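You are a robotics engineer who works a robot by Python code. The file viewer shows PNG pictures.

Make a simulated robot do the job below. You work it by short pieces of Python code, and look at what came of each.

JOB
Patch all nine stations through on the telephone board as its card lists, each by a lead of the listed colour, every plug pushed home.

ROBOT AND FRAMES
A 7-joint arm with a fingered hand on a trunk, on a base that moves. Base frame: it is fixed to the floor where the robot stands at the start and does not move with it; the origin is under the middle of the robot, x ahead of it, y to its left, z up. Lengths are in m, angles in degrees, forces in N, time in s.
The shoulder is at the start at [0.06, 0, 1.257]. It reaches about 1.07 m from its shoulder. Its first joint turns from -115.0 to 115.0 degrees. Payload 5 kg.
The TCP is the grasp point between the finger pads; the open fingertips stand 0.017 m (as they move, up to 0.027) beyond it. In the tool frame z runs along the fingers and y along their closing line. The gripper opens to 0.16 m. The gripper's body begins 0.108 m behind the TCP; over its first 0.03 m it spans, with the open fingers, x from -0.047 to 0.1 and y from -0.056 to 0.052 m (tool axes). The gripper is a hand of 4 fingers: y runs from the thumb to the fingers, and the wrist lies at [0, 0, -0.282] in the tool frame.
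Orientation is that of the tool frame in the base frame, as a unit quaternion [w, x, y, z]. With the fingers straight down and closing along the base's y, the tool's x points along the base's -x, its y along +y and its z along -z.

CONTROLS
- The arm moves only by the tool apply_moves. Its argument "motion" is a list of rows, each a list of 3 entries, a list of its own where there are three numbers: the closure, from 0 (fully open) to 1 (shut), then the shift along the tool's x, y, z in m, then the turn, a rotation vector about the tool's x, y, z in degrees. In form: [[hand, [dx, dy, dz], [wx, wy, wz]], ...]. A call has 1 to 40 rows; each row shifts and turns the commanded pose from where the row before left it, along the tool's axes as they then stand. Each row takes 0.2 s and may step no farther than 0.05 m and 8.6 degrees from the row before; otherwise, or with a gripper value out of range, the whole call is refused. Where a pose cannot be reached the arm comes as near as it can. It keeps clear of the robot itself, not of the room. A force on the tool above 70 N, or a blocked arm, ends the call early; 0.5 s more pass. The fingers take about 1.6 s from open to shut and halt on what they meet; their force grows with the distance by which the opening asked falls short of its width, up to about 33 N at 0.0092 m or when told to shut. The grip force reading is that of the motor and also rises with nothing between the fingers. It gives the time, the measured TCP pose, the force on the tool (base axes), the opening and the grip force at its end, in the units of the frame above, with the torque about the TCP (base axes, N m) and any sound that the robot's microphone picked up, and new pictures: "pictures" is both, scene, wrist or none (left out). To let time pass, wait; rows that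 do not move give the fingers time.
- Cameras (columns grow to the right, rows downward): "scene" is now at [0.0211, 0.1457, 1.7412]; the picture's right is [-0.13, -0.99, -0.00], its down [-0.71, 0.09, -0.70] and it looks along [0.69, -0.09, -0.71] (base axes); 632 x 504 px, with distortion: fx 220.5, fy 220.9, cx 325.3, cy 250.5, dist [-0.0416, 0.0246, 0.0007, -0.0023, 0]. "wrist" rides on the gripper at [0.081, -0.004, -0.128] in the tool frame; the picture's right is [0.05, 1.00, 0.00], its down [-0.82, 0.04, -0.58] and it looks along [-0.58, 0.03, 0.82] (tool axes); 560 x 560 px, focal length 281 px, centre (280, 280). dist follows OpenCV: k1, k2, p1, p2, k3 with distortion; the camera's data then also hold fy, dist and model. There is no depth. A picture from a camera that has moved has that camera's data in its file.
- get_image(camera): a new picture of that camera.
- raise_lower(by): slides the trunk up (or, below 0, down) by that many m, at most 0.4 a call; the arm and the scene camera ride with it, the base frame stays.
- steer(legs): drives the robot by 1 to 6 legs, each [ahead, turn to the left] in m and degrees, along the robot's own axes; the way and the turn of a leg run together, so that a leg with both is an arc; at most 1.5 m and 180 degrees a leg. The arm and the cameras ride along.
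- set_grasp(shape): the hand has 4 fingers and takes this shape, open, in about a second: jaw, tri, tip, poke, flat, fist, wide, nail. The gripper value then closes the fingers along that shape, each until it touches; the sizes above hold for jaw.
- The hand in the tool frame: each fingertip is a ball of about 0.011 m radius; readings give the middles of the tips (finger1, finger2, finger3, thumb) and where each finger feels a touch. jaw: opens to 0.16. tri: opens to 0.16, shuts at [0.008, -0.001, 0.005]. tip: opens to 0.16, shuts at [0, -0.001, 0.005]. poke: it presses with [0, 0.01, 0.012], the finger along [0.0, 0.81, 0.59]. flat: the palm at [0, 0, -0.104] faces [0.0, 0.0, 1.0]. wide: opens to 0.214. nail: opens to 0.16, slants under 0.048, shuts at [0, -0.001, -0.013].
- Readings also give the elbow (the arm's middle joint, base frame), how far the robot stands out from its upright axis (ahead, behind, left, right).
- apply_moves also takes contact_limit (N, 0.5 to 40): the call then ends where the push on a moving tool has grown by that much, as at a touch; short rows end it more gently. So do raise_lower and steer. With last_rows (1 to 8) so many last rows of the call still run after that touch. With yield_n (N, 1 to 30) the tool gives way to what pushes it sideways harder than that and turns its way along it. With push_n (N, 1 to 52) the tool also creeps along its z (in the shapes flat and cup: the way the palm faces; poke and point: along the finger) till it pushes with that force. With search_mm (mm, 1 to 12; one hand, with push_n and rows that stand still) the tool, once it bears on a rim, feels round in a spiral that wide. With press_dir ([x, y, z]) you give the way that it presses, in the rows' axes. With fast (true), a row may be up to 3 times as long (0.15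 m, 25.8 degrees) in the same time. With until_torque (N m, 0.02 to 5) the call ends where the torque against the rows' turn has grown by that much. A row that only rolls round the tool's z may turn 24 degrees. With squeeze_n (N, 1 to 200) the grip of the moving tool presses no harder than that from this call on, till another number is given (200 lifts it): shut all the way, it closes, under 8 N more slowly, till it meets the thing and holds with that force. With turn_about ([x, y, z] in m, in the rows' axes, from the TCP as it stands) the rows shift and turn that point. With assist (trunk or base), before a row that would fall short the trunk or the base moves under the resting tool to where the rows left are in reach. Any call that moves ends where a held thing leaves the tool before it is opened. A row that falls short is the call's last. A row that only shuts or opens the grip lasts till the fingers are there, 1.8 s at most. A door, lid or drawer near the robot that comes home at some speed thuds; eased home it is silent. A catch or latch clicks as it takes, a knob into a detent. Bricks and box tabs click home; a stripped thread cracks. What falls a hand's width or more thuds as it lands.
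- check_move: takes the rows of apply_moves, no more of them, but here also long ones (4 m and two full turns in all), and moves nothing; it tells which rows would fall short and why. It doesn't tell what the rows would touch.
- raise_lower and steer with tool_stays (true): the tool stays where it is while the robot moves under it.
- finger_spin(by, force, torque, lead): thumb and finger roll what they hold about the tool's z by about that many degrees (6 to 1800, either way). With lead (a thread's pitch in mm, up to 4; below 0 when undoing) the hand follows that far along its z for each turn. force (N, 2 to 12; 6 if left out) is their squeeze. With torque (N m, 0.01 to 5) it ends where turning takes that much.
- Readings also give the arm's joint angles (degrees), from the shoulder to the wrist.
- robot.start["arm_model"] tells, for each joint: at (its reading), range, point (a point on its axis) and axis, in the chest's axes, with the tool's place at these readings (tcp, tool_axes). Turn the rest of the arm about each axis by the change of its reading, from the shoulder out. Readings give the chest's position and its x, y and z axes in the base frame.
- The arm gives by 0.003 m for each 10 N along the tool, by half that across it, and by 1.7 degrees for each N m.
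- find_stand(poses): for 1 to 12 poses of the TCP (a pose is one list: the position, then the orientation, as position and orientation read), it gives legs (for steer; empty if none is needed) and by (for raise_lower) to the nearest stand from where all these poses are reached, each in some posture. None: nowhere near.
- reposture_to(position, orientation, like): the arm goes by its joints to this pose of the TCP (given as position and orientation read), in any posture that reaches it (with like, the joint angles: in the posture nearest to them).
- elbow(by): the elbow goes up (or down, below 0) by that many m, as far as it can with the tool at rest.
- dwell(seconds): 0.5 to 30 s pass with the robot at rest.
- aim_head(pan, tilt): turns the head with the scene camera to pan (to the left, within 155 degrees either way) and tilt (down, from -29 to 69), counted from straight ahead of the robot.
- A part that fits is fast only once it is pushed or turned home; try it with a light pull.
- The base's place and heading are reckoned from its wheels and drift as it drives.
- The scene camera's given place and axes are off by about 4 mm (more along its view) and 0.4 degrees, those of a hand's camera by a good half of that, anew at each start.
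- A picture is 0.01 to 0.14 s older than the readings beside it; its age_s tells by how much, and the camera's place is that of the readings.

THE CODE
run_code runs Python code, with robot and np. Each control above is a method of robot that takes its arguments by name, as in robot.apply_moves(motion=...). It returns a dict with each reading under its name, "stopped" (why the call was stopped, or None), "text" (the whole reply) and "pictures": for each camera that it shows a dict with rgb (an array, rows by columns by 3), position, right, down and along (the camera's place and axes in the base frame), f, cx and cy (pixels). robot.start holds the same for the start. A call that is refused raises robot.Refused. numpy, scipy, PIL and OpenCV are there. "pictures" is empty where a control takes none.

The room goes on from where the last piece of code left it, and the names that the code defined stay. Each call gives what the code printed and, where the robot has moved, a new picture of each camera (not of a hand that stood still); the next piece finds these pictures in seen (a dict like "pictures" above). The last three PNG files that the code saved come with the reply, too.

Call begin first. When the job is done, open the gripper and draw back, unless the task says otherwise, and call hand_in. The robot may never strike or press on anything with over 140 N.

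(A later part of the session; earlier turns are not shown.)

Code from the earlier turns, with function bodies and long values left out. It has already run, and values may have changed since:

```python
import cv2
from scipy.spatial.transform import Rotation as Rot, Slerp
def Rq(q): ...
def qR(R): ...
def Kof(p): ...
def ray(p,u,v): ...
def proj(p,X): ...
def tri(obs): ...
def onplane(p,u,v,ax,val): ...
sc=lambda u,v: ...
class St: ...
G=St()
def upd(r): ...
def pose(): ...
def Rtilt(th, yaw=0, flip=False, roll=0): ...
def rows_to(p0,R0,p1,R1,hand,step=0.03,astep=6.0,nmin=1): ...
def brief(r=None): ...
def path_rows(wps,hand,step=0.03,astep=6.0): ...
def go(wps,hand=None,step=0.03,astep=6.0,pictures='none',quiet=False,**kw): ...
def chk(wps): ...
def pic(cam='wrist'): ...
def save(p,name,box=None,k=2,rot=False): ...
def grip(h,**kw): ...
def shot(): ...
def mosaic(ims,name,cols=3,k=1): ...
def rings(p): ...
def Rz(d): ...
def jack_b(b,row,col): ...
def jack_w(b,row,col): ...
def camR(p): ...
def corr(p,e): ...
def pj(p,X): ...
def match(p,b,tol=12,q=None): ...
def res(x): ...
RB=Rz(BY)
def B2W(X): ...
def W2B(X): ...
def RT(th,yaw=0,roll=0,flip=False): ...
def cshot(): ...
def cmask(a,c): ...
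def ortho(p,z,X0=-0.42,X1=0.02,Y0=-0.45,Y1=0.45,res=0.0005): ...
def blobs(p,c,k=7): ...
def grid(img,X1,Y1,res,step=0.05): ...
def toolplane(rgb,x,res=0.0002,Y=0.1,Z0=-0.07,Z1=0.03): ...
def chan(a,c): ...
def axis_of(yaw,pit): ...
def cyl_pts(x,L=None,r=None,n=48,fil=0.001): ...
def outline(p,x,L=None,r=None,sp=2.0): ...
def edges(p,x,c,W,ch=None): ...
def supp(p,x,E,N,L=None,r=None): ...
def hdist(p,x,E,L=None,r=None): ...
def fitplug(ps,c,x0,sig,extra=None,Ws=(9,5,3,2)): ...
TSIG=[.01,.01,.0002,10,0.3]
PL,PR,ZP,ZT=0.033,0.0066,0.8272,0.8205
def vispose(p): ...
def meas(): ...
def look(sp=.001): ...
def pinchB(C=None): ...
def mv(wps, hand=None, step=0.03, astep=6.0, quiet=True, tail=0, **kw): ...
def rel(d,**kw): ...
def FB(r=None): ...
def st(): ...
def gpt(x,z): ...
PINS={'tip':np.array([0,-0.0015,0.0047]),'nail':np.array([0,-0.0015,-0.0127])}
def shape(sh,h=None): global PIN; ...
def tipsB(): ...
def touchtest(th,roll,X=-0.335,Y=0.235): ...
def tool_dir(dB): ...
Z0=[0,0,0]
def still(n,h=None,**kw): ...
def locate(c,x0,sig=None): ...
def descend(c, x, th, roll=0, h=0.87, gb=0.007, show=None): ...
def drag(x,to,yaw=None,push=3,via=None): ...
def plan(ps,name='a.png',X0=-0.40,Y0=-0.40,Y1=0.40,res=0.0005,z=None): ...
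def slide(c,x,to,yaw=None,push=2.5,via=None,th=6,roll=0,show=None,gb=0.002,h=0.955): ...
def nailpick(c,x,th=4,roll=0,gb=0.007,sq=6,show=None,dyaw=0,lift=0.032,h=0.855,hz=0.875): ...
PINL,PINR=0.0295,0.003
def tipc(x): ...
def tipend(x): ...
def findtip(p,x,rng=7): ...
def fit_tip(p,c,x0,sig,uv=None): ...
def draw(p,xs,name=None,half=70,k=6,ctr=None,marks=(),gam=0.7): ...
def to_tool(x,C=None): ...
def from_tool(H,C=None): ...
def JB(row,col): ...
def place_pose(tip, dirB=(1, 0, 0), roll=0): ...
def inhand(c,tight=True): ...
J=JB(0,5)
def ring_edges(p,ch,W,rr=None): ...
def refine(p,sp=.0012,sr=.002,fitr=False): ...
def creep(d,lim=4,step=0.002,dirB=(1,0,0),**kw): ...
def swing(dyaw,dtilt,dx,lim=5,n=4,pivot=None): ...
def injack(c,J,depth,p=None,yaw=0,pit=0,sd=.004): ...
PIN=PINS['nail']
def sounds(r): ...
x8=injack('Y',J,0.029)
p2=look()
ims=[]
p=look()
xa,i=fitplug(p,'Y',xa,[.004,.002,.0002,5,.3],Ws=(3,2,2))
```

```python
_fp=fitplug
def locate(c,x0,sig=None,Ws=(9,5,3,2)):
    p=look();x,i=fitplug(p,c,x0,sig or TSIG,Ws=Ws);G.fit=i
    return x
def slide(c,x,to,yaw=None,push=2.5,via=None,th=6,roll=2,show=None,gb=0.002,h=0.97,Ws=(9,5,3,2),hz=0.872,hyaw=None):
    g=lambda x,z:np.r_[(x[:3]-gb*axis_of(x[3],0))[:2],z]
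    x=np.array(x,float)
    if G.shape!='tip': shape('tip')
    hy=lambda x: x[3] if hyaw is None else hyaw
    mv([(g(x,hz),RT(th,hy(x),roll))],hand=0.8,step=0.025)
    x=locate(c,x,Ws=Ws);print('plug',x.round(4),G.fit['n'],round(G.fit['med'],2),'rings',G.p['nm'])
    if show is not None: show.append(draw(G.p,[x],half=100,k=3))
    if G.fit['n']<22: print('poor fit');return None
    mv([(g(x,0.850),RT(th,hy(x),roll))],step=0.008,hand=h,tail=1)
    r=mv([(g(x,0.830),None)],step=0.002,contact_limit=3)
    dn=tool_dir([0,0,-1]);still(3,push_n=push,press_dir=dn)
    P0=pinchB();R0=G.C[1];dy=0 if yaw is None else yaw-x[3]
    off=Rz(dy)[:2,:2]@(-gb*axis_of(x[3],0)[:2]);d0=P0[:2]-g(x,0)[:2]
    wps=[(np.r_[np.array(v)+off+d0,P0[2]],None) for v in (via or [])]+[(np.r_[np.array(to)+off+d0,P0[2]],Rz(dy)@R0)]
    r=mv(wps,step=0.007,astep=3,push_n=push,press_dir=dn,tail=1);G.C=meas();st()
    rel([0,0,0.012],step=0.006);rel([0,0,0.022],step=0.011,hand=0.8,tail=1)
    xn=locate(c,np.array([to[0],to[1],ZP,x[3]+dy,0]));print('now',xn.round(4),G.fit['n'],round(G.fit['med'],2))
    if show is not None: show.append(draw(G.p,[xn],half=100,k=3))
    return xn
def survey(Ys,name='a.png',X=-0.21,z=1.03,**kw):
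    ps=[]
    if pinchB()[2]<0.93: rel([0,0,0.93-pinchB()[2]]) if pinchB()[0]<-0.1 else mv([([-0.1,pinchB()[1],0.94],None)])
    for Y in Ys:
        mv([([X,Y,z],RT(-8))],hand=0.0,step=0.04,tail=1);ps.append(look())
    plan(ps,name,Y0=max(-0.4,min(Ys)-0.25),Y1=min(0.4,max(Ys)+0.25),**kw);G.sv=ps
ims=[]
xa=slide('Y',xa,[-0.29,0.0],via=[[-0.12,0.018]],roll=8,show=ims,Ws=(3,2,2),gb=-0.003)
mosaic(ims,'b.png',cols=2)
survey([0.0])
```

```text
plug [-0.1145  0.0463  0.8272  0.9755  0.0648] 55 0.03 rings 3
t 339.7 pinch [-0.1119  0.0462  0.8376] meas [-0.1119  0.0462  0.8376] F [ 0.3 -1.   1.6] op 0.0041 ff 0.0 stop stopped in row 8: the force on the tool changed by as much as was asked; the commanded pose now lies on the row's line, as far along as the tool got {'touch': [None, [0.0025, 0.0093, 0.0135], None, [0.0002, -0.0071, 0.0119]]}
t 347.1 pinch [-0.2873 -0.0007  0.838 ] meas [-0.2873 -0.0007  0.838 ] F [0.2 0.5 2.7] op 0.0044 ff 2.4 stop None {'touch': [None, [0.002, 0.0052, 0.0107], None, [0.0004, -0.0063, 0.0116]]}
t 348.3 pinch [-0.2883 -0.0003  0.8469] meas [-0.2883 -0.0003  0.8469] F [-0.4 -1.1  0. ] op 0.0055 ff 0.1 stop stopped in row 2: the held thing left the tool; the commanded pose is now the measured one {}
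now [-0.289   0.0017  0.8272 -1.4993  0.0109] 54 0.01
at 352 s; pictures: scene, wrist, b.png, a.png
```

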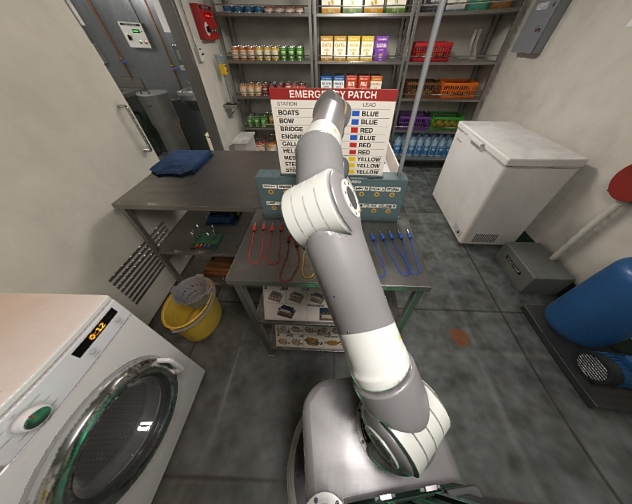

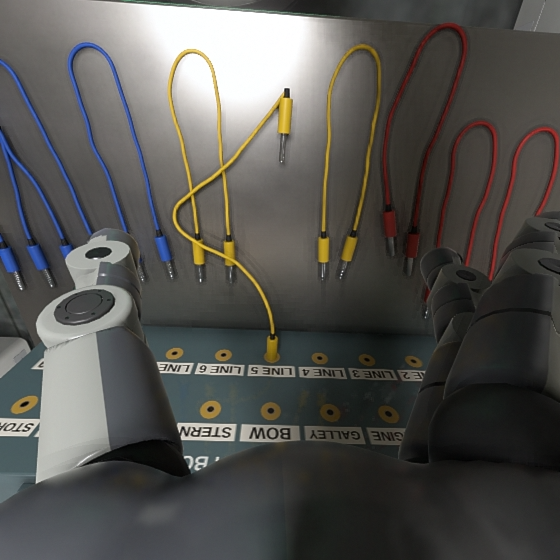

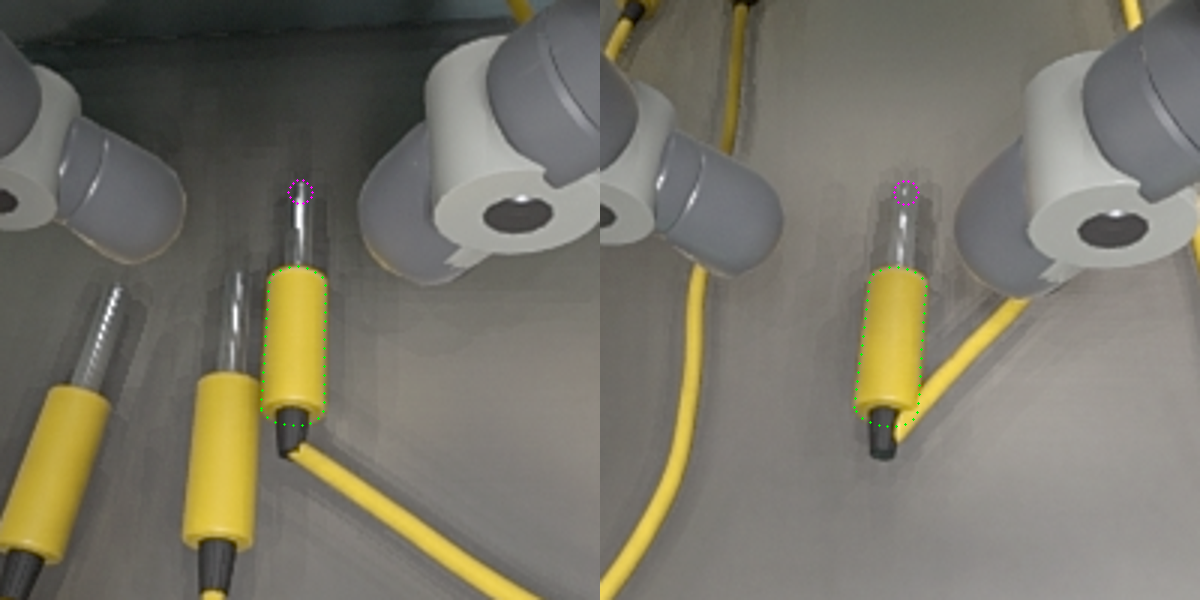

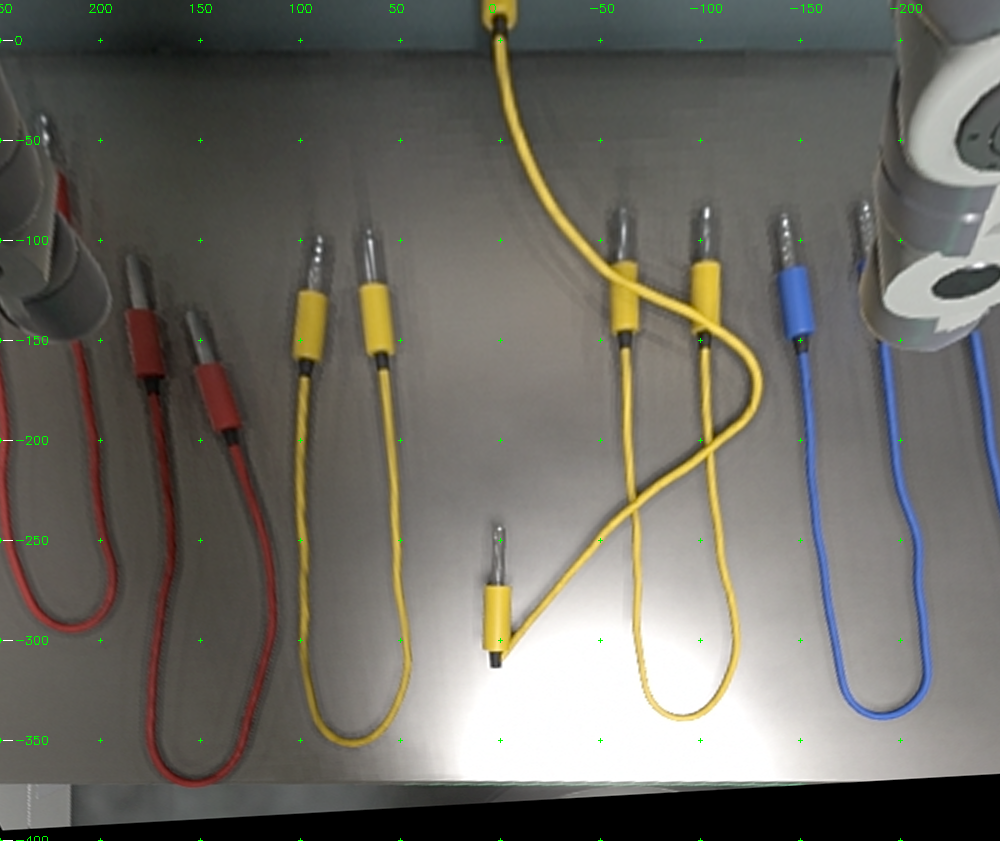

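```python
def seg(a,b,ra,rb,n=6):
    t=np.linspace(0,1,n)[:,None];return np.hstack([np.array(a)*(1-t)+np.array(b)*t,ra*(1-t)+rb*t])
def handmodel(sh='nail',o=22,spare='out'):
    h=o/2;P={}
    if sh=='nail':
        f=[(0,10+h,-12),(0,34+h,-20),(0,52+.8*h,-55),(0,40,-108)];t=[(0,-13-h,-14),(0,-37-h,-19),(0,-62-.8*h,-52),(0,-40,-110)]
    else:
        f=[(0,10+h,6),(0,28+h,-11),(0,46+.8*h,-49),(0,40,-108)];t=[(0,-12-h,4),(0,-25-h,-14),(0,-53-.8*h,-46),(0,-40,-110)]
    P['finger']=np.vstack([seg(f[0],f[1],10,11),seg(f[1],f[2],11,12),seg(f[2],f[3],12,13)])
    P['thumb']=np.vstack([seg(t[0],t[1],12,13),seg(t[1],t[2],12,15),seg(t[2],t[3],15,17)])
    e=(124,-14) if spare=='out' else (94,5)
    P['f1']=seg((30,*e),(30,40,-105),11,13,16);P['f3']=seg((-30,*e),(-30,40,-105),11,13,16)
    P['palm']=np.array([(x,y,z,15) for x in(-33,0,33) for y in (-41,-15,10,37) for z in(-119,-150)]+[(85,y,-125,18) for y in(-15,15)])
    return {k:v/1000 for k,v in P.items()}
TB=dict(R1a=('R',[-0.0881,0.3449,ZP,9,0]),R1b=('R',[-0.0808,0.3053,ZP,9,0]),R2a=('R',[-0.0876,0.2649,ZP,6,0]),R2b=('R',[-0.0828,0.224,ZP,6,0]),
 R3a=('R',[-0.1526,0.1777,ZP,7,0]),R3b=('R',[-0.178,0.141,ZP,17,0]),Y1a=('Y',[-0.1435,0.095,ZP,-5,0]),Y1b=('Y',[-0.1408,0.061,ZP,4,0]),Y2a=('Y',list(xa)),
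 Y3a=('Y',[-0.1293,-0.0615,ZP,0,0]),Y3b=('Y',[-0.1292,-0.1026,ZP,0,0]),B1a=('B',[-0.1319,-0.1478,ZP,8,0]),B1b=('B',[-0.126,-0.1883,ZP,8,0]),
 B2a=('B',[-0.1195,-0.2316,ZP,10,0]),B2b=('B',[-0.1145,-0.2713,ZP,5,0]),B3a=('B',[-0.1113,-0.3136,ZP,3,0]),B3b=('B',[-0.1062,-0.3528,ZP,0,0]))
TB={k:(c,np.array(x,float)) for k,(c,x) in TB.items()}
SEAT={(0,5):'Y'}
def plugsph(x):
    a=axis_of(x[3],x[4]);c=x[:3]
    return np.vstack([seg(c-a*.012,c+a*.012,.0068,.0068,7),seg(c+a*.019,c+a*.043,.003,.003,7),seg(c-a*.019,c-a*.025,.004,.003,3)])
def clear(P_,R,sh='nail',o=22,spare='out',skip=(),pin=None):
    pin=PINS[sh] if pin is None else pin
    obs={k:plugsph(x) for k,(c,x) in TB.items() if k not in skip}
    for j in SEAT:
        if j not in skip: obs[str(j)]=plugsph(np.r_[JB(*j)+[-PL/2,0,0],0,0])[list(range(7))+[14,15,16]]
    RBt=RB.T@R;out=[]
    for n,S in handmodel(sh,o,spare).items():
        C=np.array(P_)+(S[:,:3]-pin)@RBt.T
        m=(np.abs(C[:,1])<0.33)&(C[:,2]<1.04)
        if m.any(): out.append((float(np.min(-C[m,0]-S[m,3])),n,'panel'))
        for k,O in obs.items():
            if np.abs(O[0,:2]-np.array(P_)[:2]).max()>0.22: continue
            out.append((float((np.linalg.norm(C[:,None]-O[None,:,:3],axis=2)-S[:,3:4]-O[None,:,3]).min()),n,k))
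    return sorted(out)
def fmt(o,n=3): return [(round(d*1000),a,b) for d,a,b in o[:n]]
GBN=0.0105
def pickclear(name,X,Y,yaw,th=3,roll=2):
    g=np.array([X,Y,0])-GBN*axis_of(yaw,0);R=RT(th,yaw,roll)
    return sorted(clear(np.r_[g[:2],0.8325],R,skip=(name,),o=24)+clear(np.r_[g[:2],0.862],R,skip=(name,),o=32)+clear(np.r_[g[:2],0.862],R,skip=(name,),o=10,spare='in'))
def spots(name,Xs,Ys,yaws=(0,)):
    for yaw in yaws:
        print('yaw',yaw,' Y:',' '.join('%4d'%(y*1000) for y in Ys))
        for X in Xs: print('   X %4d '%(X*1000),' '.join('%4d'%(1000*pickclear(name,X,Y,yaw)[0][0]) for Y in Ys))
spots('Y1b',np.arange(-0.06,-0.25,-0.02),np.arange(0.08,-0.011,-0.01),(0,-15))
```

```text
yaw 0  Y:   80   70   60   50   40   30   20   10    0   -9
   X  -60     2    4    0    1    7   16   17   10    5    2
   X  -80     3   -1   -3   -2    3    4    6    7    1   -5
   X -100     0   -7   -6   -7   -1   -4   -2    4   -1   -7
   X -120    -5  -11   -8   -8   -3   -2   -6   -3   -2   -9
   X -140    -7  -10   -7   -4   -1    0   -7   -7    0   -6
   X -160    -4   -6   -3   -4    0   -1   -1   -4   -1    3
   X -180     0    4   -2   -5    0    0   -3   -1    4    5
   X -200     4    9    2   -1    1    1   -4   -4    1    9
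   X -220    17   12    5    2    1    1    0   -1    1    7
   X -240    15    7    0   -5   -7   -8   -7    0    9    0
yaw -15  Y:   80   70   60   50   40   30   20   10    0   -9
   X  -60    -2   -2   -2   -2   -2   -2   -2   -2   -2   -2
   X  -80    -2    4    5    8   11   15   17   11    4   -3
   X -100     0   -6   -5   -3    0    5   13    9    1   -6
   X -120    -2   -7   -5   -4    0    2    0    4    1   -6
   X -140    -5  -11   -8   -7   -6    0   -4   -1    2    0
   X -160    -3   -8   -6   -6   -7    0   -5   -7   -2    4
   X -180     0    0    0    0    0    1   -1   -7   -6    0
   X -200     1   -3   -5    0    0    0    4    0   -3   -1
   X -220     6   -1   -4   -3   -5   -5   -3    0    8    1
   X -240    13    6    2   -4   -6   -7   -8   -2    6    2
at 352 s; pictures: none, as the robot has not moved
```

```python
for Y in (0.066,0.072,0.078): print(Y,fmt(pickclear('Y1b',-0.059,Y,0)))
def SL(name,to,**kw):
    c,x=TB[name];xn=slide(c,x,to,**kw)
    if xn is not None: TB[name]=(c,xn)
    return xn
def refit(names,ps=None):
    for k in names:
        c,x=TB[k];best=None
        for p in (ps or [G.p]):
            uv=pj(p,B2W(x[:3]))[0]
            if uv.min()<15 or uv.max()>545: continue
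            y,i=fitplug(p,c,x,TSIG)
            if best is None or i['n']>best[1]['n']: best=(y,i)
        if best and best[1]['n']>=20 and best[1]['med']<0.35:
            if np.linalg.norm(best[0][:2]-x[:2])>0.003: print(k,'moved to',best[0].round(4),best[1]['n'])
            TB[k]=(c,best[0])
        else: print(k,'not seen well',best and (best[1]['n'],best[1]['med']))
ims=[]
mv([([-0.16,0.06,0.93],RT(6))],hand=0.6)
SL('Y1b',[-0.059,0.072],yaw=0,show=ims,via=[[-0.085,0.062]])
mv([([-0.10,0.10,0.93],RT(0))],hand=0.0,tail=1);look();refit(['Y1a','Y1b','R3a','R3b','R2b'])
print(fmt(pickclear('Y1b',*TB['Y1b'][1][[0,1,3]])))
mosaic(ims,'a.png',cols=2)
```

```text
0.066 [(2, 'f1', 'R3a'), (12, 'thumb', '(0, 5)'), (13, 'thumb', '(0, 5)')]
0.072 [(6, 'f1', 'R3a'), (10, 'f1', 'R2b'), (13, 'f1', 'R3a')]
0.078 [(4, 'f1', 'R2b'), (9, 'f1', 'R3a'), (10, 'f1', 'R3a')]
plug [-0.1405  0.0615  0.8272  6.5516  0.0367] 59 0.01 rings 3
t 358.0 pinch [-0.1417  0.0623  0.838 ] meas [-0.1417  0.0623  0.838 ] F [1.  0.4 2.3] op 0.0052 ff 0.0 stop stopped in row 8: the force on the tool changed by as much as was asked; the commanded pose now lies on the row's line, as far along as the tool got {'touch': [None, [0.0007, 0.0054, 0.0109], None, [0.0008, -0.0051, 0.0117]]}
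t 362.2 pinch [-0.0606  0.0712  0.8366] meas [-0.0606  0.0712  0.8366] F [-0.5  0.9  2.1] op 0.0045 ff 0.2 stop None {'touch': [None, [-0.0001, 0.0051, 0.0112], None, [0.0007, -0.0058, 0.0117]]}
now [-0.0598  0.0706  0.8272  2.5618  0.0442] 60 0.01
Y1a not seen well (1, 0.005730248483246214)
[(1, 'f1', 'R3a'), (10, 'thumb', '(0, 5)'), (11, 'thumb', '(0, 5)')]
at 365 s; pictures: scene, wrist, a.png
```

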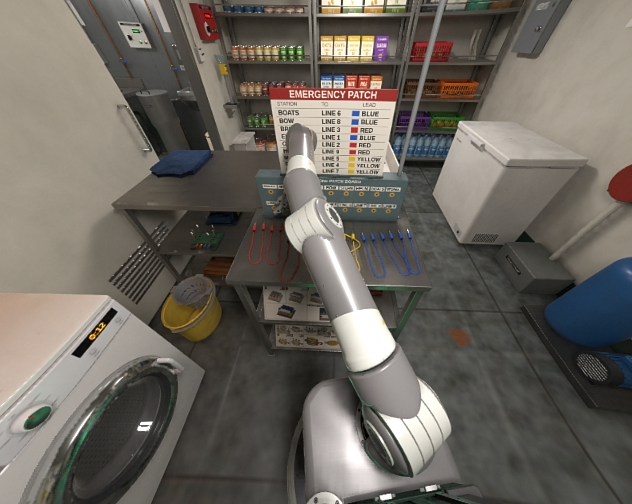

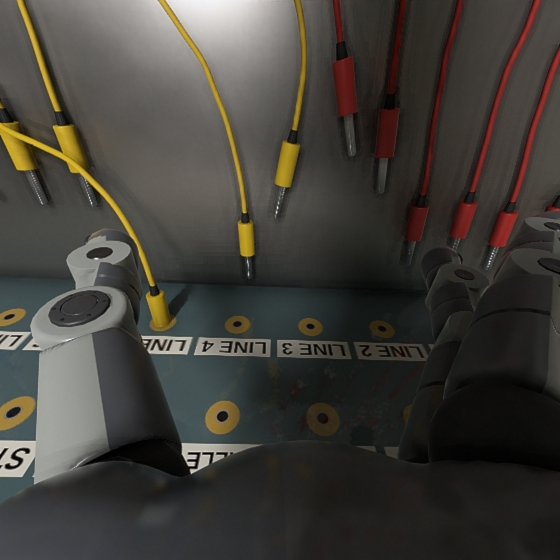

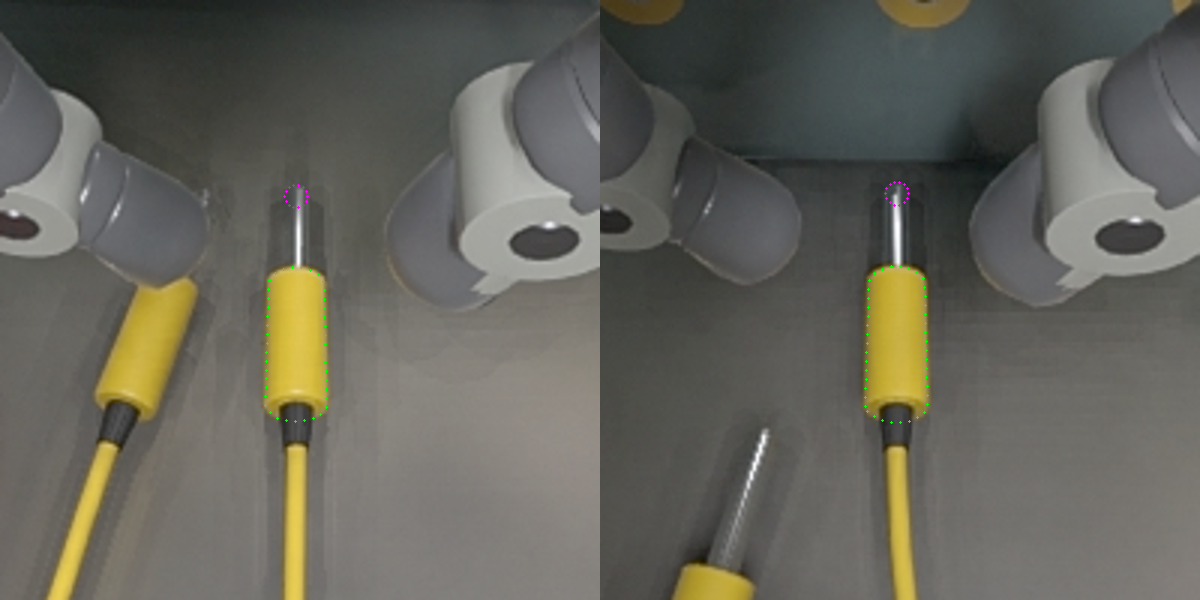

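```python
def detect(p,cols='RYB',z=None):
    z=z or ZP;res=0.001;o=ortho(p,z,X0=-0.40,X1=0.0,Y0=-0.40,Y1=0.40,res=res);out=[]
    for c in cols:
        m=cmask(o,c).astype(np.uint8);m=cv2.morphologyEx(m,cv2.MORPH_OPEN,cv2.getStructuringElement(cv2.MORPH_ELLIPSE,(10,10)))
        n,lab,stt,ce=cv2.connectedComponentsWithStats(m)
        for i in range(1,n):
            if not 280<stt[i,4]<900: continue
            vv,uu=np.nonzero(lab==i);Q=np.stack([-vv*res,0.4-uu*res],1);c0=Q.mean(0);w,V=np.linalg.eigh(np.cov(Q.T));a=V[:,1]
            if w[1]/w[0]<2: continue
            x,inf=fitplug(p,c,[*c0,z,np.degrees(np.arctan2(a[1],a[0])),0],TSIG,Ws=(5,3,2))
            if inf['n']<22 or inf['med']>0.3: continue
            a=axis_of(x[3],0);g=p['rgb'].astype(np.float32).max(2)
            d=[np.mean(cv2.remap(g,*pj(p,B2W([x[:3]+s_*a*(PL/2+t) for t in (0.005,0.006,0.007,0.008)])).astype(np.float32).T[:,None],cv2.INTER_LINEAR)) for s_ in (1,-1)]
            if d[0]<d[1]: x[3]+=180
            x[3]=(x[3]+180)%360-180;out.append((c,x,inf['n'],d))
    return out
def update(ps,verbose=True):
    D=[]
    for p in ps:
        for d in detect(p):
            for k,e in enumerate(D):
                if np.linalg.norm(e[1][:2]-d[1][:2])<0.01:
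                    if d[2]>e[2]: D[k]=d
                    break
            else: D.append(d)
    pairs=sorted((np.linalg.norm(d[1][:2]-x[:2]),k,j) for k,(c,x) in TB.items() for j,d in enumerate(D) if d[0]==c)
    uk,uj=set(),set()
    for dist,k,j in pairs:
        if k in uk or j in uj or dist>0.035: continue
        uk.add(k);uj.add(j);x=D[j][1].copy();old=TB[k][1]
        if abs((x[3]-old[3]+180)%360-180)>100: x[3]=(x[3]+360)%360-180
        TB[k]=(TB[k][0],x)
        if dist>0.003 or abs(x[3]-old[3])>5: print(k,'->',x[[0,1,3]].round(3))
    for j,d in enumerate(D):
        if j not in uj: print('unmatched',d[0],d[1][[0,1,3]].round(3),d[2])
    print('seen',sorted(uk))
update([G.p])
def NP(name,th=3,roll=2,dyaw=0,gb=None,show=None,sq=7,lift=0.032,Ws=(9,5,3,2),hz=0.875,o=0.86,liftd=(0,0)):
    global PIN
    c,x=TB[name];gb=GBN if gb is None else gb
    g=lambda x,z:np.r_[(x[:3]-gb*axis_of(x[3],0))[:2],z]
    if G.shape!='nail': shape('nail')
    PIN=PINS['nail']
    mv([(g(x,max(pinchB()[2],hz)),RT(th,x[3]+dyaw,roll)),(g(x,hz),None)],hand=0.8,step=0.025,tail=1)
    x=locate(c,x,Ws=Ws);print('plug',x.round(4),G.fit['n'],round(G.fit['med'],2),'rings',G.p['nm'])
    if show is not None: show.append(draw(G.p,[x],half=60,k=5))
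    if G.fit['n']<22: print('poor fit');return False
    TB[name]=(c,x)
    mv([(g(x,0.845),RT(th,x[3]+dyaw,roll))],step=0.008,hand=o,tail=1)
    r=mv([(g(x,0.826),None)],step=0.002,contact_limit=3)
    dn=tool_dir([0,0,-1]);still(4,push_n=3.5,press_dir=dn);st()
    if pinchB()[2]>0.8362: print('too high, not closing');return False
    still(1,h=1.0,push_n=3.5,press_dir=dn,squeeze_n=sq);st()
    a=G.C[1].T@(RB@axis_of(x[3],0));G.H=(np.array([0,-0.0025,-0.0088])+a*(gb-0.001),a)
    r=rel([liftd[0],liftd[1],lift],step=0.008);st()
    if r['stopped'] or r['opening']<0.004: print('LOST');return False
    G.held=(name,c);del TB[name]
    return True
def held(show=None,marks=(),sig=(.003,.002,.001,5,4)):
    c=G.held[1];p=look();x=fit_tip(p,c,from_tool(G.H),list(sig));G.H=to_tool(x)
    print('in hand',x.round(4),'tip',tipend(x).round(4),'n',G.fit['n'],round(G.fit['med'],2),'q',round(float(G.fit['q']),2),'rings',p['nm'],'H',G.H[0].round(4),G.H[1].round(3),'op',G.r['opening'])
    if show is not None: show.append(draw(p,[x],half=60,k=5,marks=marks))
    return x
def approach(j,roll,show=None):
    J=JB(*j);G.j=j
    mv([place_pose(J+[-0.026,0,0],roll=roll)],step=0.012,astep=3,tail=1)
    held(show,[J])
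    mv([place_pose(J+[-0.005,0,0],roll=roll)],step=0.006,astep=3,tail=2)
    p=look();x=from_tool(G.H);print('tip',tipend(x).round(4),'J',J.round(4),'rings',p['nm'],p['ne'])
    if show is not None: show.append(draw(p,[x],half=60,k=5,marks=[J]))
    G.roll=roll
ims=[]
if NP('Y1b',show=ims):
    held(ims);approach((0,4),-6,ims)
mosaic(ims,'a.png',cols=2)
```

```text
Y1a -> [-0.127  0.104 -8.898]
seen ['R1b', 'R2a', 'R2b', 'R3a', 'R3b', 'Y1a', 'Y1b', 'Y3a', 'Y3b']
plug [-0.0598  0.0708  0.8272  2.766   0.0328] 60 0.05 rings 3
t 372.4 pinch [-0.0699  0.0722  0.8318] meas [-0.0699  0.0722  0.8318] F [-1.   0.   0.4] op 0.022 ff 0.1 stop stopped in row 9: the force on the tool changed by as much as was asked; the commanded pose now lies on the row's line, as far along as the tool got {'touch': [None, None, None, [0.0005, -0.0246, -0.0011]]}
t 373.6 pinch [-0.0699  0.0721  0.8313] meas [-0.0699  0.0721  0.8313] F [-0.   0.2  2.9] op 0.0221 ff 0.0 stop None {'touch': [None, None, None, [0.0011, -0.0242, -0.0015]]}
t 374.6 pinch [-0.0714  0.0716  0.8321] meas [-0.0714  0.0716  0.8321] F [1.3 0.1 2. ] op 0.0083 ff 7.0 stop None {'touch': [None, [0.0004, 0.0041, -0.0093], None, [0.0002, -0.0106, -0.0093]]}
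t 376.3 pinch [-0.0714  0.0716  0.8641] meas [-0.0681  0.0713  0.8619] F [-0.4  0.3 -0.2] op 0.0067 ff 7.6 stop None {'touch': [None, [0.0005, 0.0052, -0.0092], None, [-0.0006, -0.0081, -0.0109]]}
in hand [-0.0602  0.0714  0.8588  3.3944 -1.1563] tip [-0.0143  0.0741  0.8579] n 48 0.23 q 1.95 rings 2 H [-0.0083 -0.0032 -0.009 ] [-0.997  0.008  0.076] op 0.0067
in hand [-0.0721  0.0668  0.8805  0.3599 -0.3363] tip [-0.0261  0.0671  0.8803] n 48 0.22 q 1.33 rings 4 H [-0.008  -0.0033 -0.0095] [-0.997  0.015  0.081] op 0.0067
tip [-0.0063  0.0646  0.8784] J [0.     0.0661 0.8794] rings 3 45
at 380 s; pictures: scene, wrist, a.png
```

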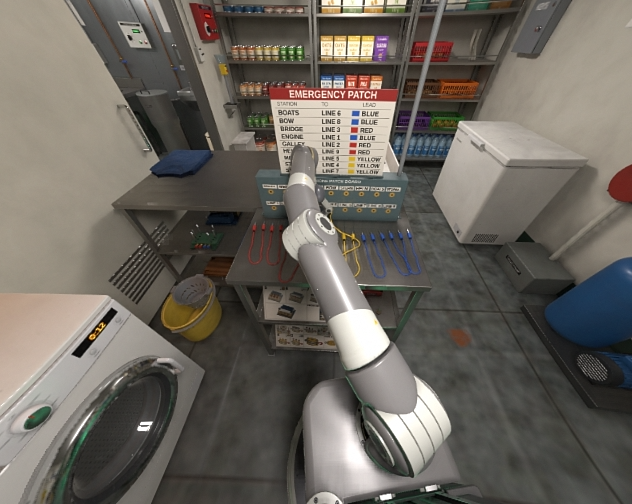

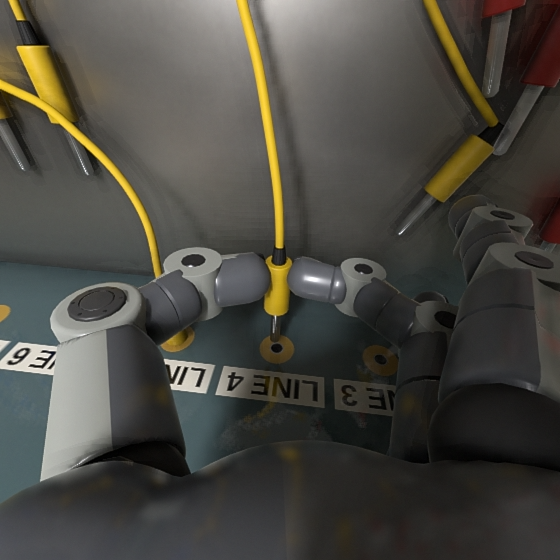

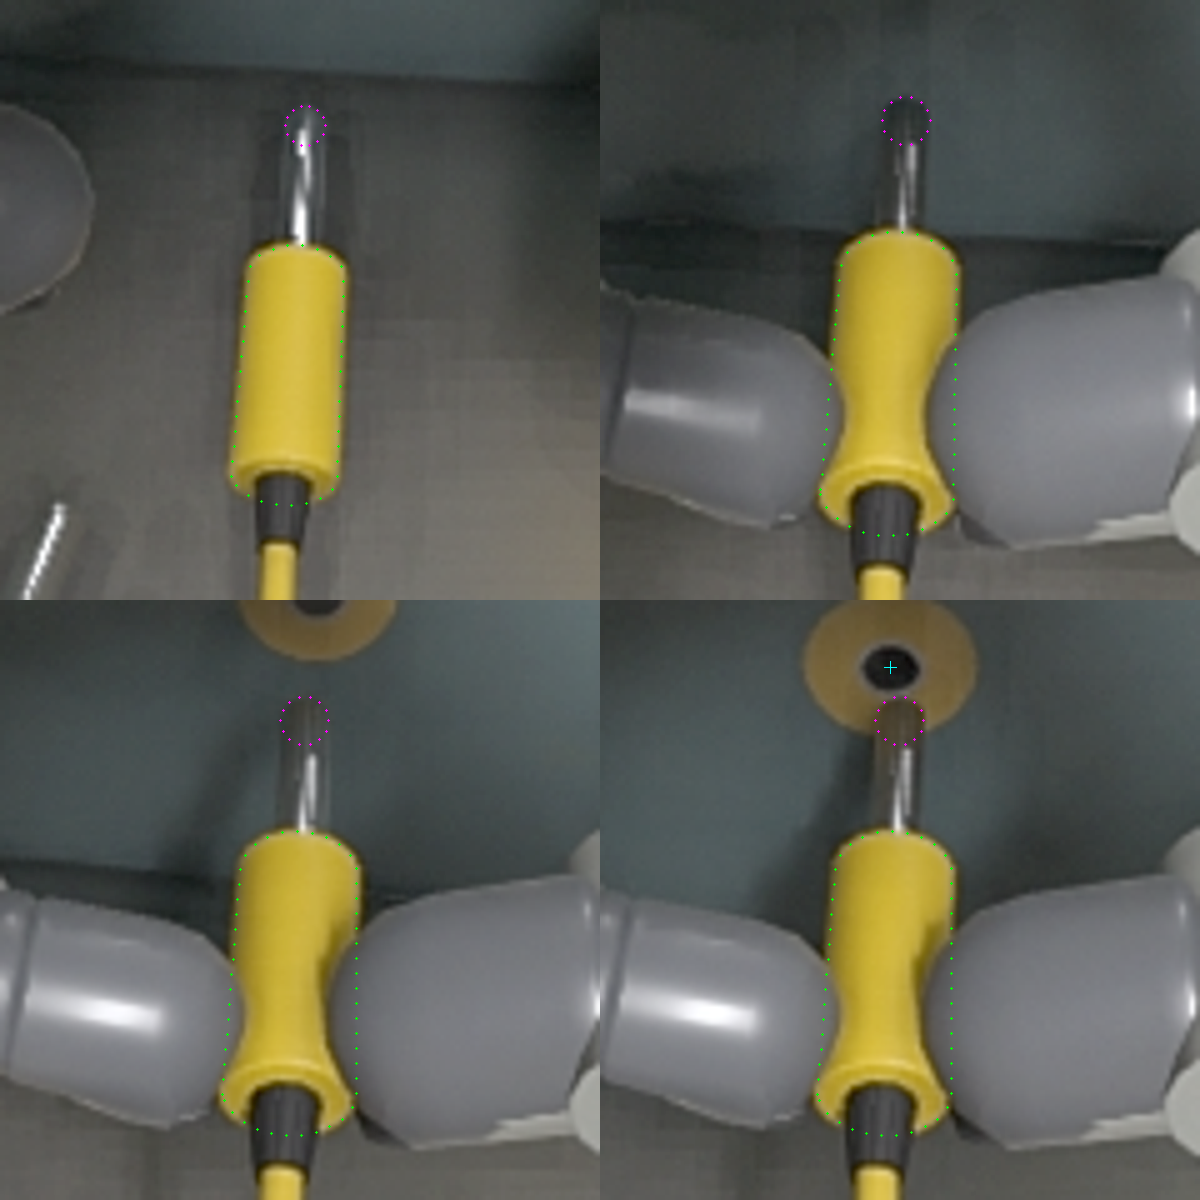

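```python
def align(J,X=-0.004,tol=0.0007,n=4):
    for k in range(n):
        x=from_tool(G.H);e=J+[X,0,0]-tipend(x)
        if np.hypot(e[1],e[2])<tol and abs(e[0])<0.0025: break
        rel(e,step=0.004,tail=2);look()
    x=from_tool(G.H);print('aligned',(1000*(tipend(x)-J)).round(1),x[3:].round(1),'rings',G.p['nm'],k)
def stage1(show=None,dyaw=4,dtilt=6,depth=0.014):
    global PIN
    j=G.j;J=JB(*j);c=G.held[1]
    align(J)
    d=0.006-tipend(from_tool(G.H))[0]
    r=rel([d,0,0],step=0.002,contact_limit=3);look();x=from_tool(G.H)
    print('fed',(1000*(tipend(x)-J)).round(1),'F',FB(r).round(1),r.get('touch'))
    if show is not None: show.append(draw(G.p,[x],half=60,k=5,marks=[J],gam=0.55))
    if tipend(x)[0]<0.0035: print('NOT IN');return False
    still(2,squeeze_n=15)
    PIN=np.array([0,-0.0025,-0.009])
    R=Rz(dyaw)@RB@Rot.from_euler('y',-dtilt,degrees=True).as_matrix()@RB.T@G.C[1]
    d=depth-tipend(x)[0]+0.002
    P0=pinchB()
    r=mv([(P0+[0.003,0,0],R),(P0+[d,0,0],None)],step=0.0015,astep=2,contact_limit=13,tail=1);st()
    look();xx=injack(c,J,depth)
    if show is not None: show.append(draw(G.p,[xx],half=60,k=5,marks=[J],gam=0.55))
    G.depth=tipend(xx)[0]
    PIN=PINS['nail'];G.C=vispose(G.p)
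    return G.depth>0.0095
def stage2(roll,show=None,yaw=8,th=18,o=0.88):
    j=G.j;J=JB(*j);c=G.held[1]
    f=FB()[0]
    if f<-3: rel([0.0003*f,0,0])
    still(1,h=o);look();xx=injack(c,J,G.depth)
    if show is not None: show.append(draw(G.p,[xx],half=60,k=5,marks=[J],gam=0.55))
    rear=tipend(xx)[0]-PINL-PL
    tgt=np.array([rear-0.0075,J[1],J[2]+0.0003])
    mv([(tgt,RT(th,yaw,roll))],step=0.005,astep=3,tail=2)
    for k in range(3):
        look();e=tgt-pinchB()
        if np.abs(e[1:]).max()<0.0009 and abs(e[0])<0.002: break
        rel(e,tail=2)
    print('at boot',(1000*(pinchB()-tgt)).round(1),'rings',G.p['nm'],'F',FB().round(1),G.r.get('touch'))
    still(2,h=1.0,squeeze_n=22);st()
    if show is not None: look();show.append(draw(G.p,[xx],half=60,k=5,marks=[J],gam=0.55))
    ok=pushhome()
    if show is not None: look();show.append(draw(G.p,[np.r_[J+[-PL/2,0,0],0,0]],half=60,k=5,marks=[J],gam=0.55))
    return ok
def pushhome(fmax=21):
    snap=False;P0,R0=G.C;log=[]
    for k in range(14):
        d=0.003 if not snap else 0.0015
        r=upd(robot.apply_moves(motion=[[1.0,[d/2*v for v in tool_dir([1,0,0])],Z0]]*2))
        hd=r.get('heard');F=FB(r)
        log.append('%.1f:%.0f%s'%(pinchB(meas())[0]*1000,F[0],'*'+hd if hd else ''))
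        if hd: snap=True
        if r['stopped'] or F[0]<-fmax or (snap and F[0]<-17) or r['opening']>0.006 or pinchB(meas())[0]>-0.034: break
    print('push',' '.join(log),'F',F.round(1),'op',r['opening'],r.get('touch'))
    upd(robot.apply_moves(motion=[[1.0,[0.00033*F[0]/2*v for v in tool_dir([1,0,0])],Z0]]*2));G.C=meas()
    return snap
def release(o=0.88):
    still(1,h=o);G.C=meas();P0=pinchB()
    mv([(P0+[-0.004,0,0.016],None),(P0+[-0.03,0,0.045],None)],step=0.012)
    SEAT[G.j]=G.held[1]
ims=[]
if stage1(ims):
    ok=stage2(-6,ims)
mosaic(ims,'a.png',cols=3)
```

```text
aligned [-3.1 -0.1  0.1] [-0.1  0.1] rings 2 1
fed [ 5.2 -0.3  0.8] F [ 0.2 -0.3 -0.4] [None, [-0.0002, 0.0046, -0.0087], None, [-0.0001, -0.0077, -0.0104]]
t 385.0 pinch [-0.0379  0.0667  0.879 ] meas [-0.0388  0.0662  0.8797] F [-6.9 -0.3  1.3] op 0.0051 ff 14.4 stop None {'touch': [None, [0.0008, 0.0047, -0.0104], None, [-0.0007, -0.0078, -0.0113]]}
in jack: depth 17.6 yaw 0.8 pitch 5.5 n 41 0.27 centre [-0.0282  0.0657  0.8768] pinch [-0.0386  0.0667  0.8797]
in jack: depth 15.1 yaw 0.2 pitch 0.3 n 63 0.19 centre [-0.0309  0.0659  0.8793] pinch [-0.0393  0.0682  0.8821]
at boot [-0.2 -0.6  0.1] rings 2 F [0.  0.3 0.3] None
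t 389.9 pinch [-0.055   0.0656  0.8798] meas [-0.0563  0.0651  0.8796] F [-0.8 -0.3  0.1] op 0.0008 ff 21.8 stop None {'touch': [None, [-0.0005, 0.0007, -0.0119], None, [-0.0036, -0.006, -0.0095]]}
push -55.2:-7 -54.0:-9 -52.0:-14 -48.0:-11 -44.6:-11 -42.3:-13*snap -42.0:-15 -41.7:-25 F [-24.6  -2.2   0.6] op 0.0009 [None, [-0.0003, 0.0009, -0.0125], None, [-0.0067, -0.0067, -0.0099]]
at 396 s; pictures: scene, wrist, a.png
```

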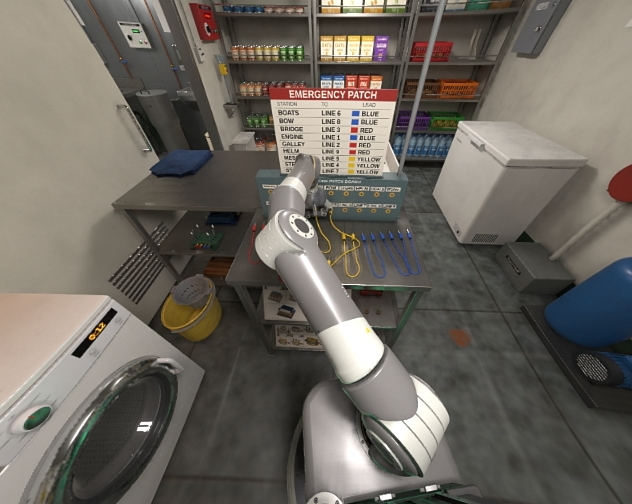

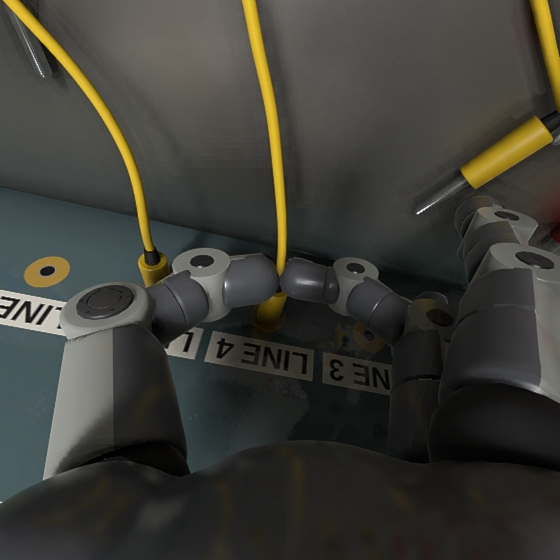

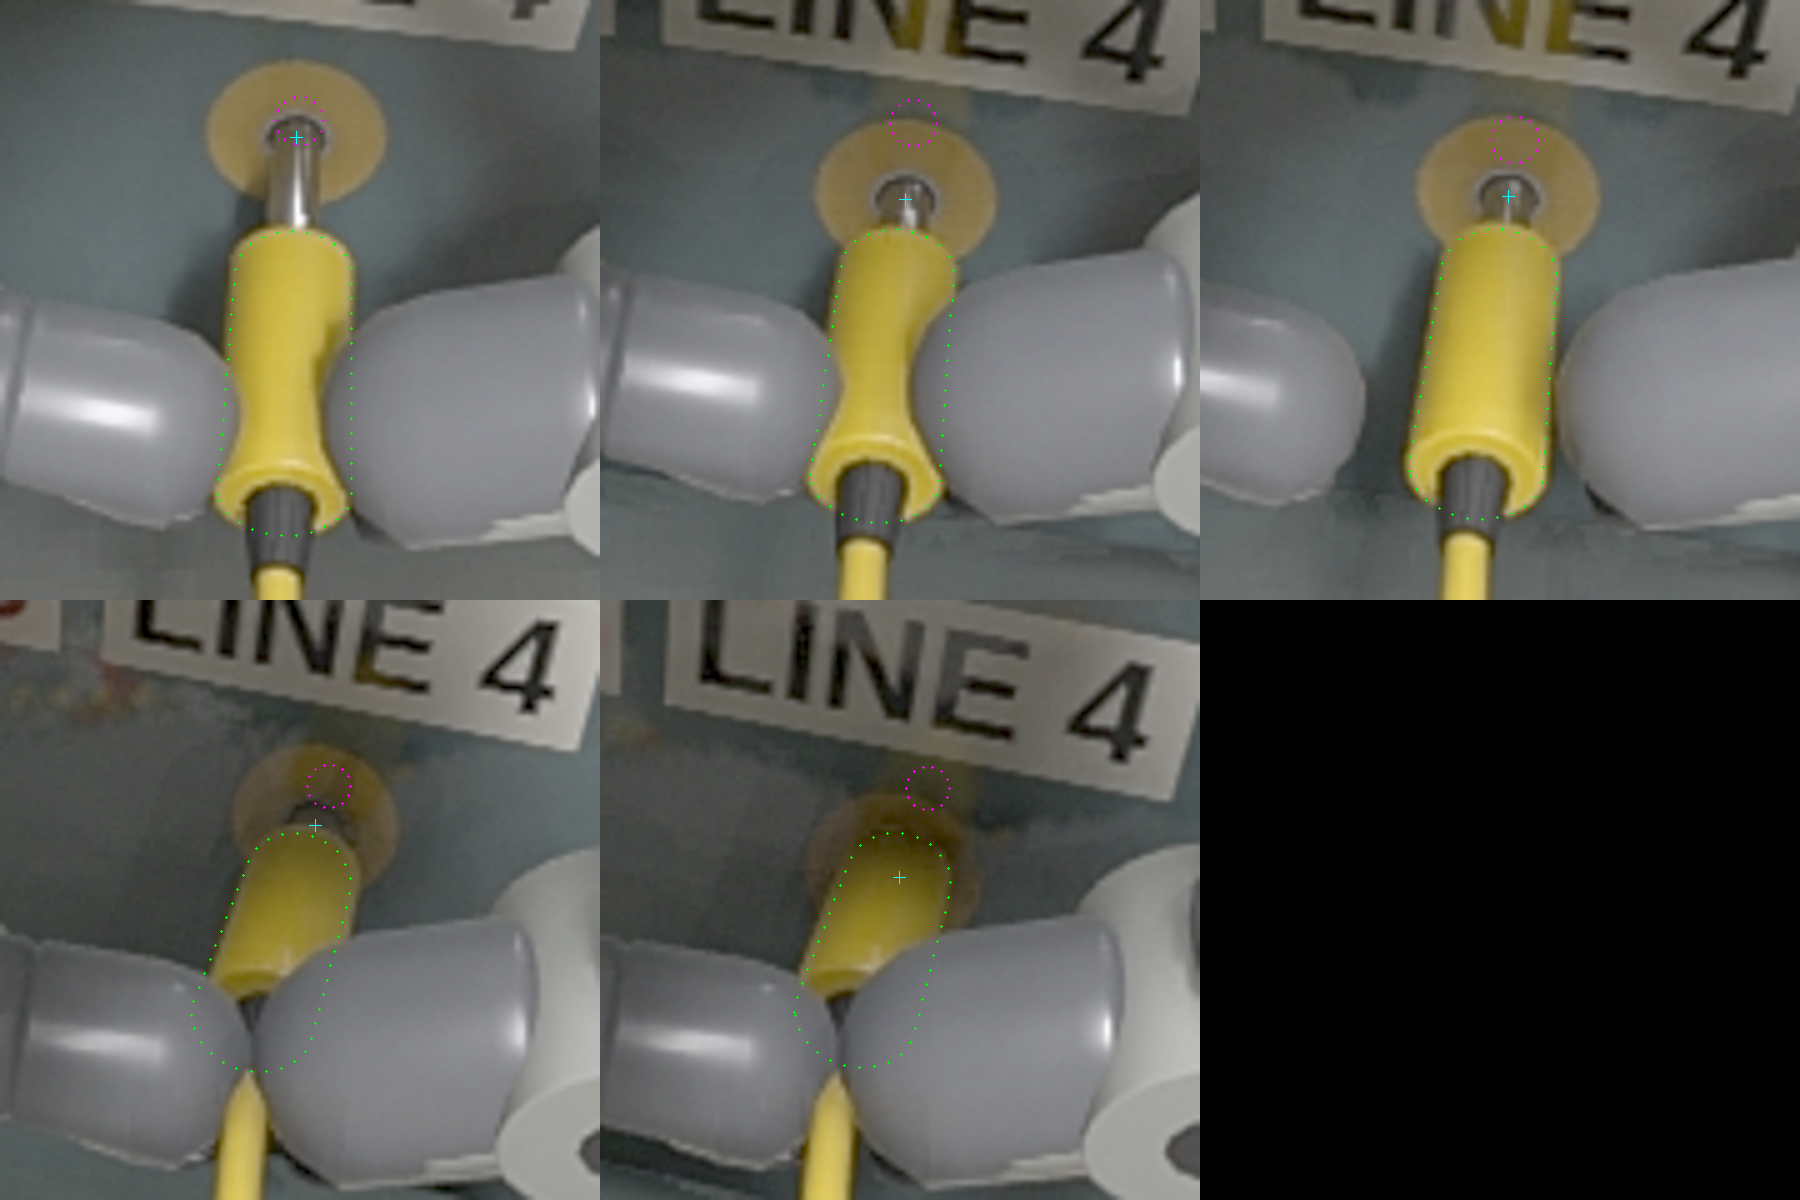

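```python
release()
survey([0.08,0.24]);update(G.sv)
```

```text
OFF by [-0.0028 -0.0102  0.0003]
Y2a -> [-0.289 -0.003 -3.706]
R3a -> [-0.158  0.173 -1.979]
unmatched Y [ -0.102   0.156 -23.903] 33
unmatched Y [-0.262  0.38   0.078] 26
seen ['R1a', 'R1b', 'R2a', 'R2b', 'R3a', 'R3b', 'Y2a', 'Y3a']
at 402 s; pictures: scene, wrist, a.png
```

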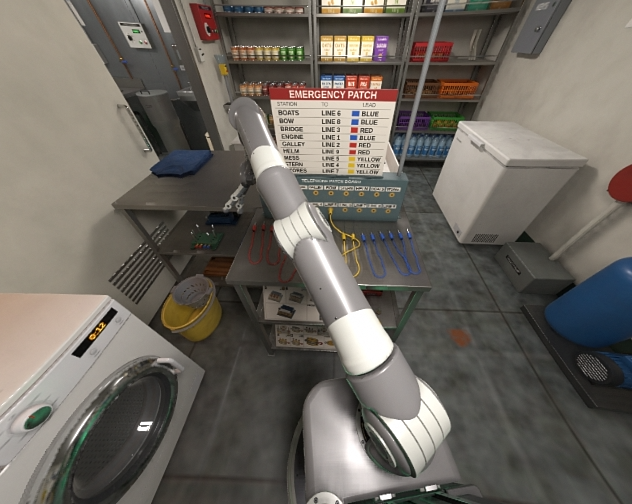

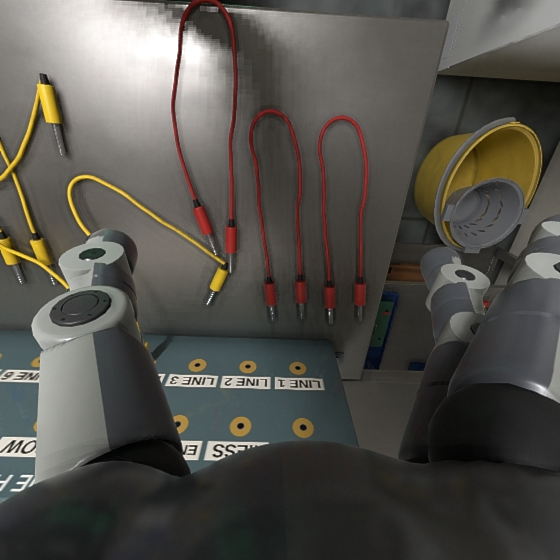

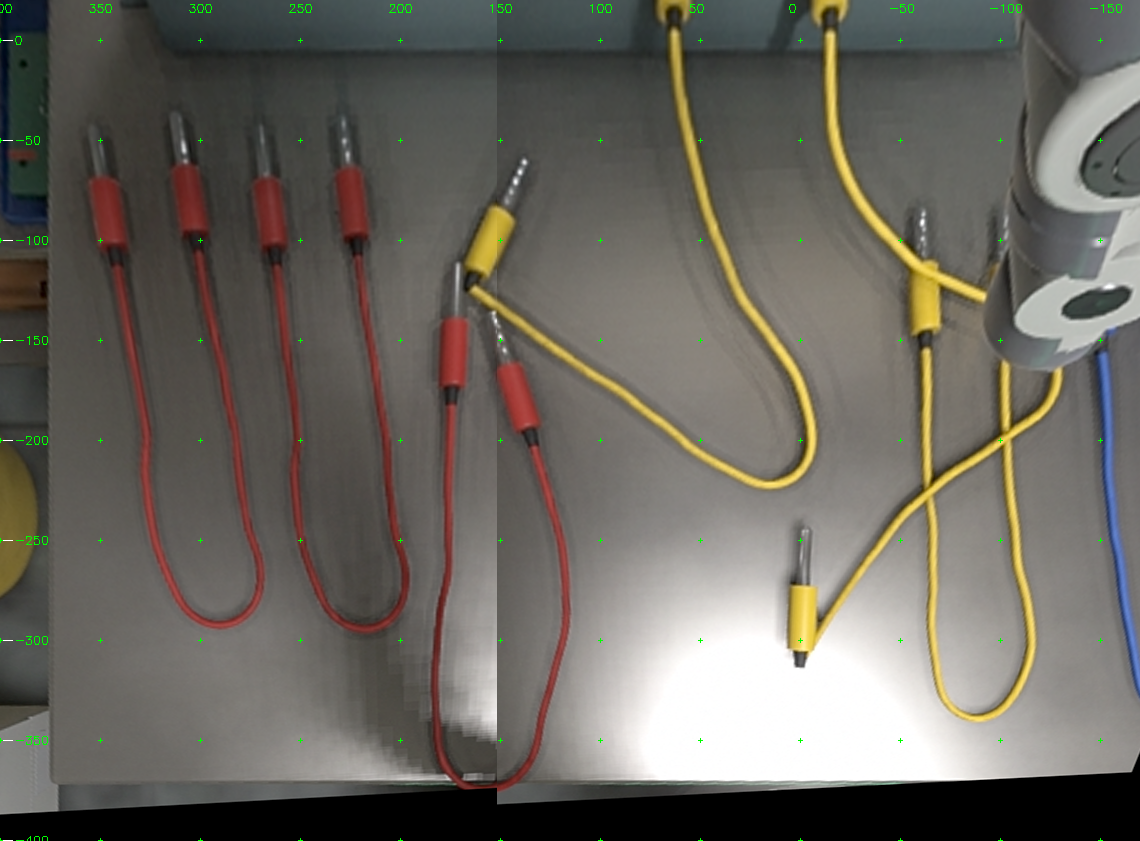

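```python
TB['Y1a']=('Y',np.array([-0.102,0.156,ZP,-24,0]))
print(G.r['joint angles'])
mv([([-0.14,0.15,0.93],RT(6,-20))],hand=0.6)
ims=[]
SL('Y1a',[-0.275,0.07],yaw=15,via=[[-0.105,0.12],[-0.15,0.085]],show=ims,roll=5,gb=-0.002)
mosaic(ims,'b.png',cols=2)
survey([0.12]);update(G.sv);print(G.r['joint angles'])
spots('R3b',np.arange(-0.06,-0.25,-0.02),np.arange(0.16,0.069,-0.01),(0,15))
```

```text
[-28.9, 57.3, -34.4, 22.6, -90.6, -143.3, 173.8]
plug [ -0.1015   0.1559   0.8272 -24.355    0.0156] 60 0.18 rings 3
t 410.5 pinch [-0.0993  0.1536  0.8375] meas [-0.0993  0.1536  0.8375] F [ 0.  -0.2  1.1] op 0.0045 ff 0.1 stop stopped in row 9: the force on the tool changed by as much as was asked; the commanded pose now lies on the row's line, as far along as the tool got {'touch': [None, [0.0004, 0.0047, 0.0105], None, [0.0012, -0.0065, 0.0107]]}
t 418.6 pinch [-0.2755  0.0707  0.8369] meas [-0.2755  0.0707  0.8369] F [ 1.  -0.6  3. ] op 0.0039 ff 0.1 stop None {'touch': [None, [0.0007, 0.0051, 0.01], None, [0.0017, -0.0082, 0.0117]]}
now [-0.2776  0.071   0.8272 12.7308  0.0286] 57 0.01
seen ['R1b', 'R2a', 'R2b', 'R3a', 'R3b']
[-34.2, 46.3, -48.8, 48.1, -98.1, -131.1, 147.5]
yaw 0  Y:  160  150  139  129  119  109   99   89   79   69
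   X  -60     2   -2   -8   -5    2    0   -6   -4    2   10
   X  -80     3    0   -1    0    6    1   -1    1    5    5
   X -100     0   -6   -5   -1    1   -1   -5   -2    2    3
   X -120     0   -7   -5   -2    1    1   -3   -2    1    2
   X -140    -5  -11   -8   -5   -2    3    4    4    3    5
   X -160    -5  -11   -8   -4   -1    4   12    8    5    6
   X -180     0   -3   -1    1    4    9   13    7    4    5
   X -200    16   15   13   10   10   10   11    9    6    7
   X -220    15    8    0   -4   -5   -6   -6    0   10    2
   X -240    17   10    1   -4   -6   -7   -9   -3    4    3
yaw 15  Y:  160  150  139  129  119  109   99   89   79   69
   X  -60     5   -1   -4   -3    0   -1   -5   -2    0   -3
   X  -80     3    0   -5   -2    4    0   -4   -3    1   -5
   X -100    -3   -7   -3    0    3    6    0    0    0   -6
   X -120    -4   -6   -5   -3    0    7    6    4    6    0
   X -140    -8  -10   -7   -3    0    7   15    8    4    4
   X -160    -6   -7   -3    0    4   10   14    8    4    4
   X -180     2    2    6    9   13   18   18   12    8    9
   X -200    21   21   23   21   19   17   17   20   15    9
   X -220    20   12    6    3    1   -1    0    5    7   -2
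   X -240    15    7   -1   -5   -7   -8   -7    0    9    2
at 423 s; pictures: scene, wrist, b.png, a.png
```

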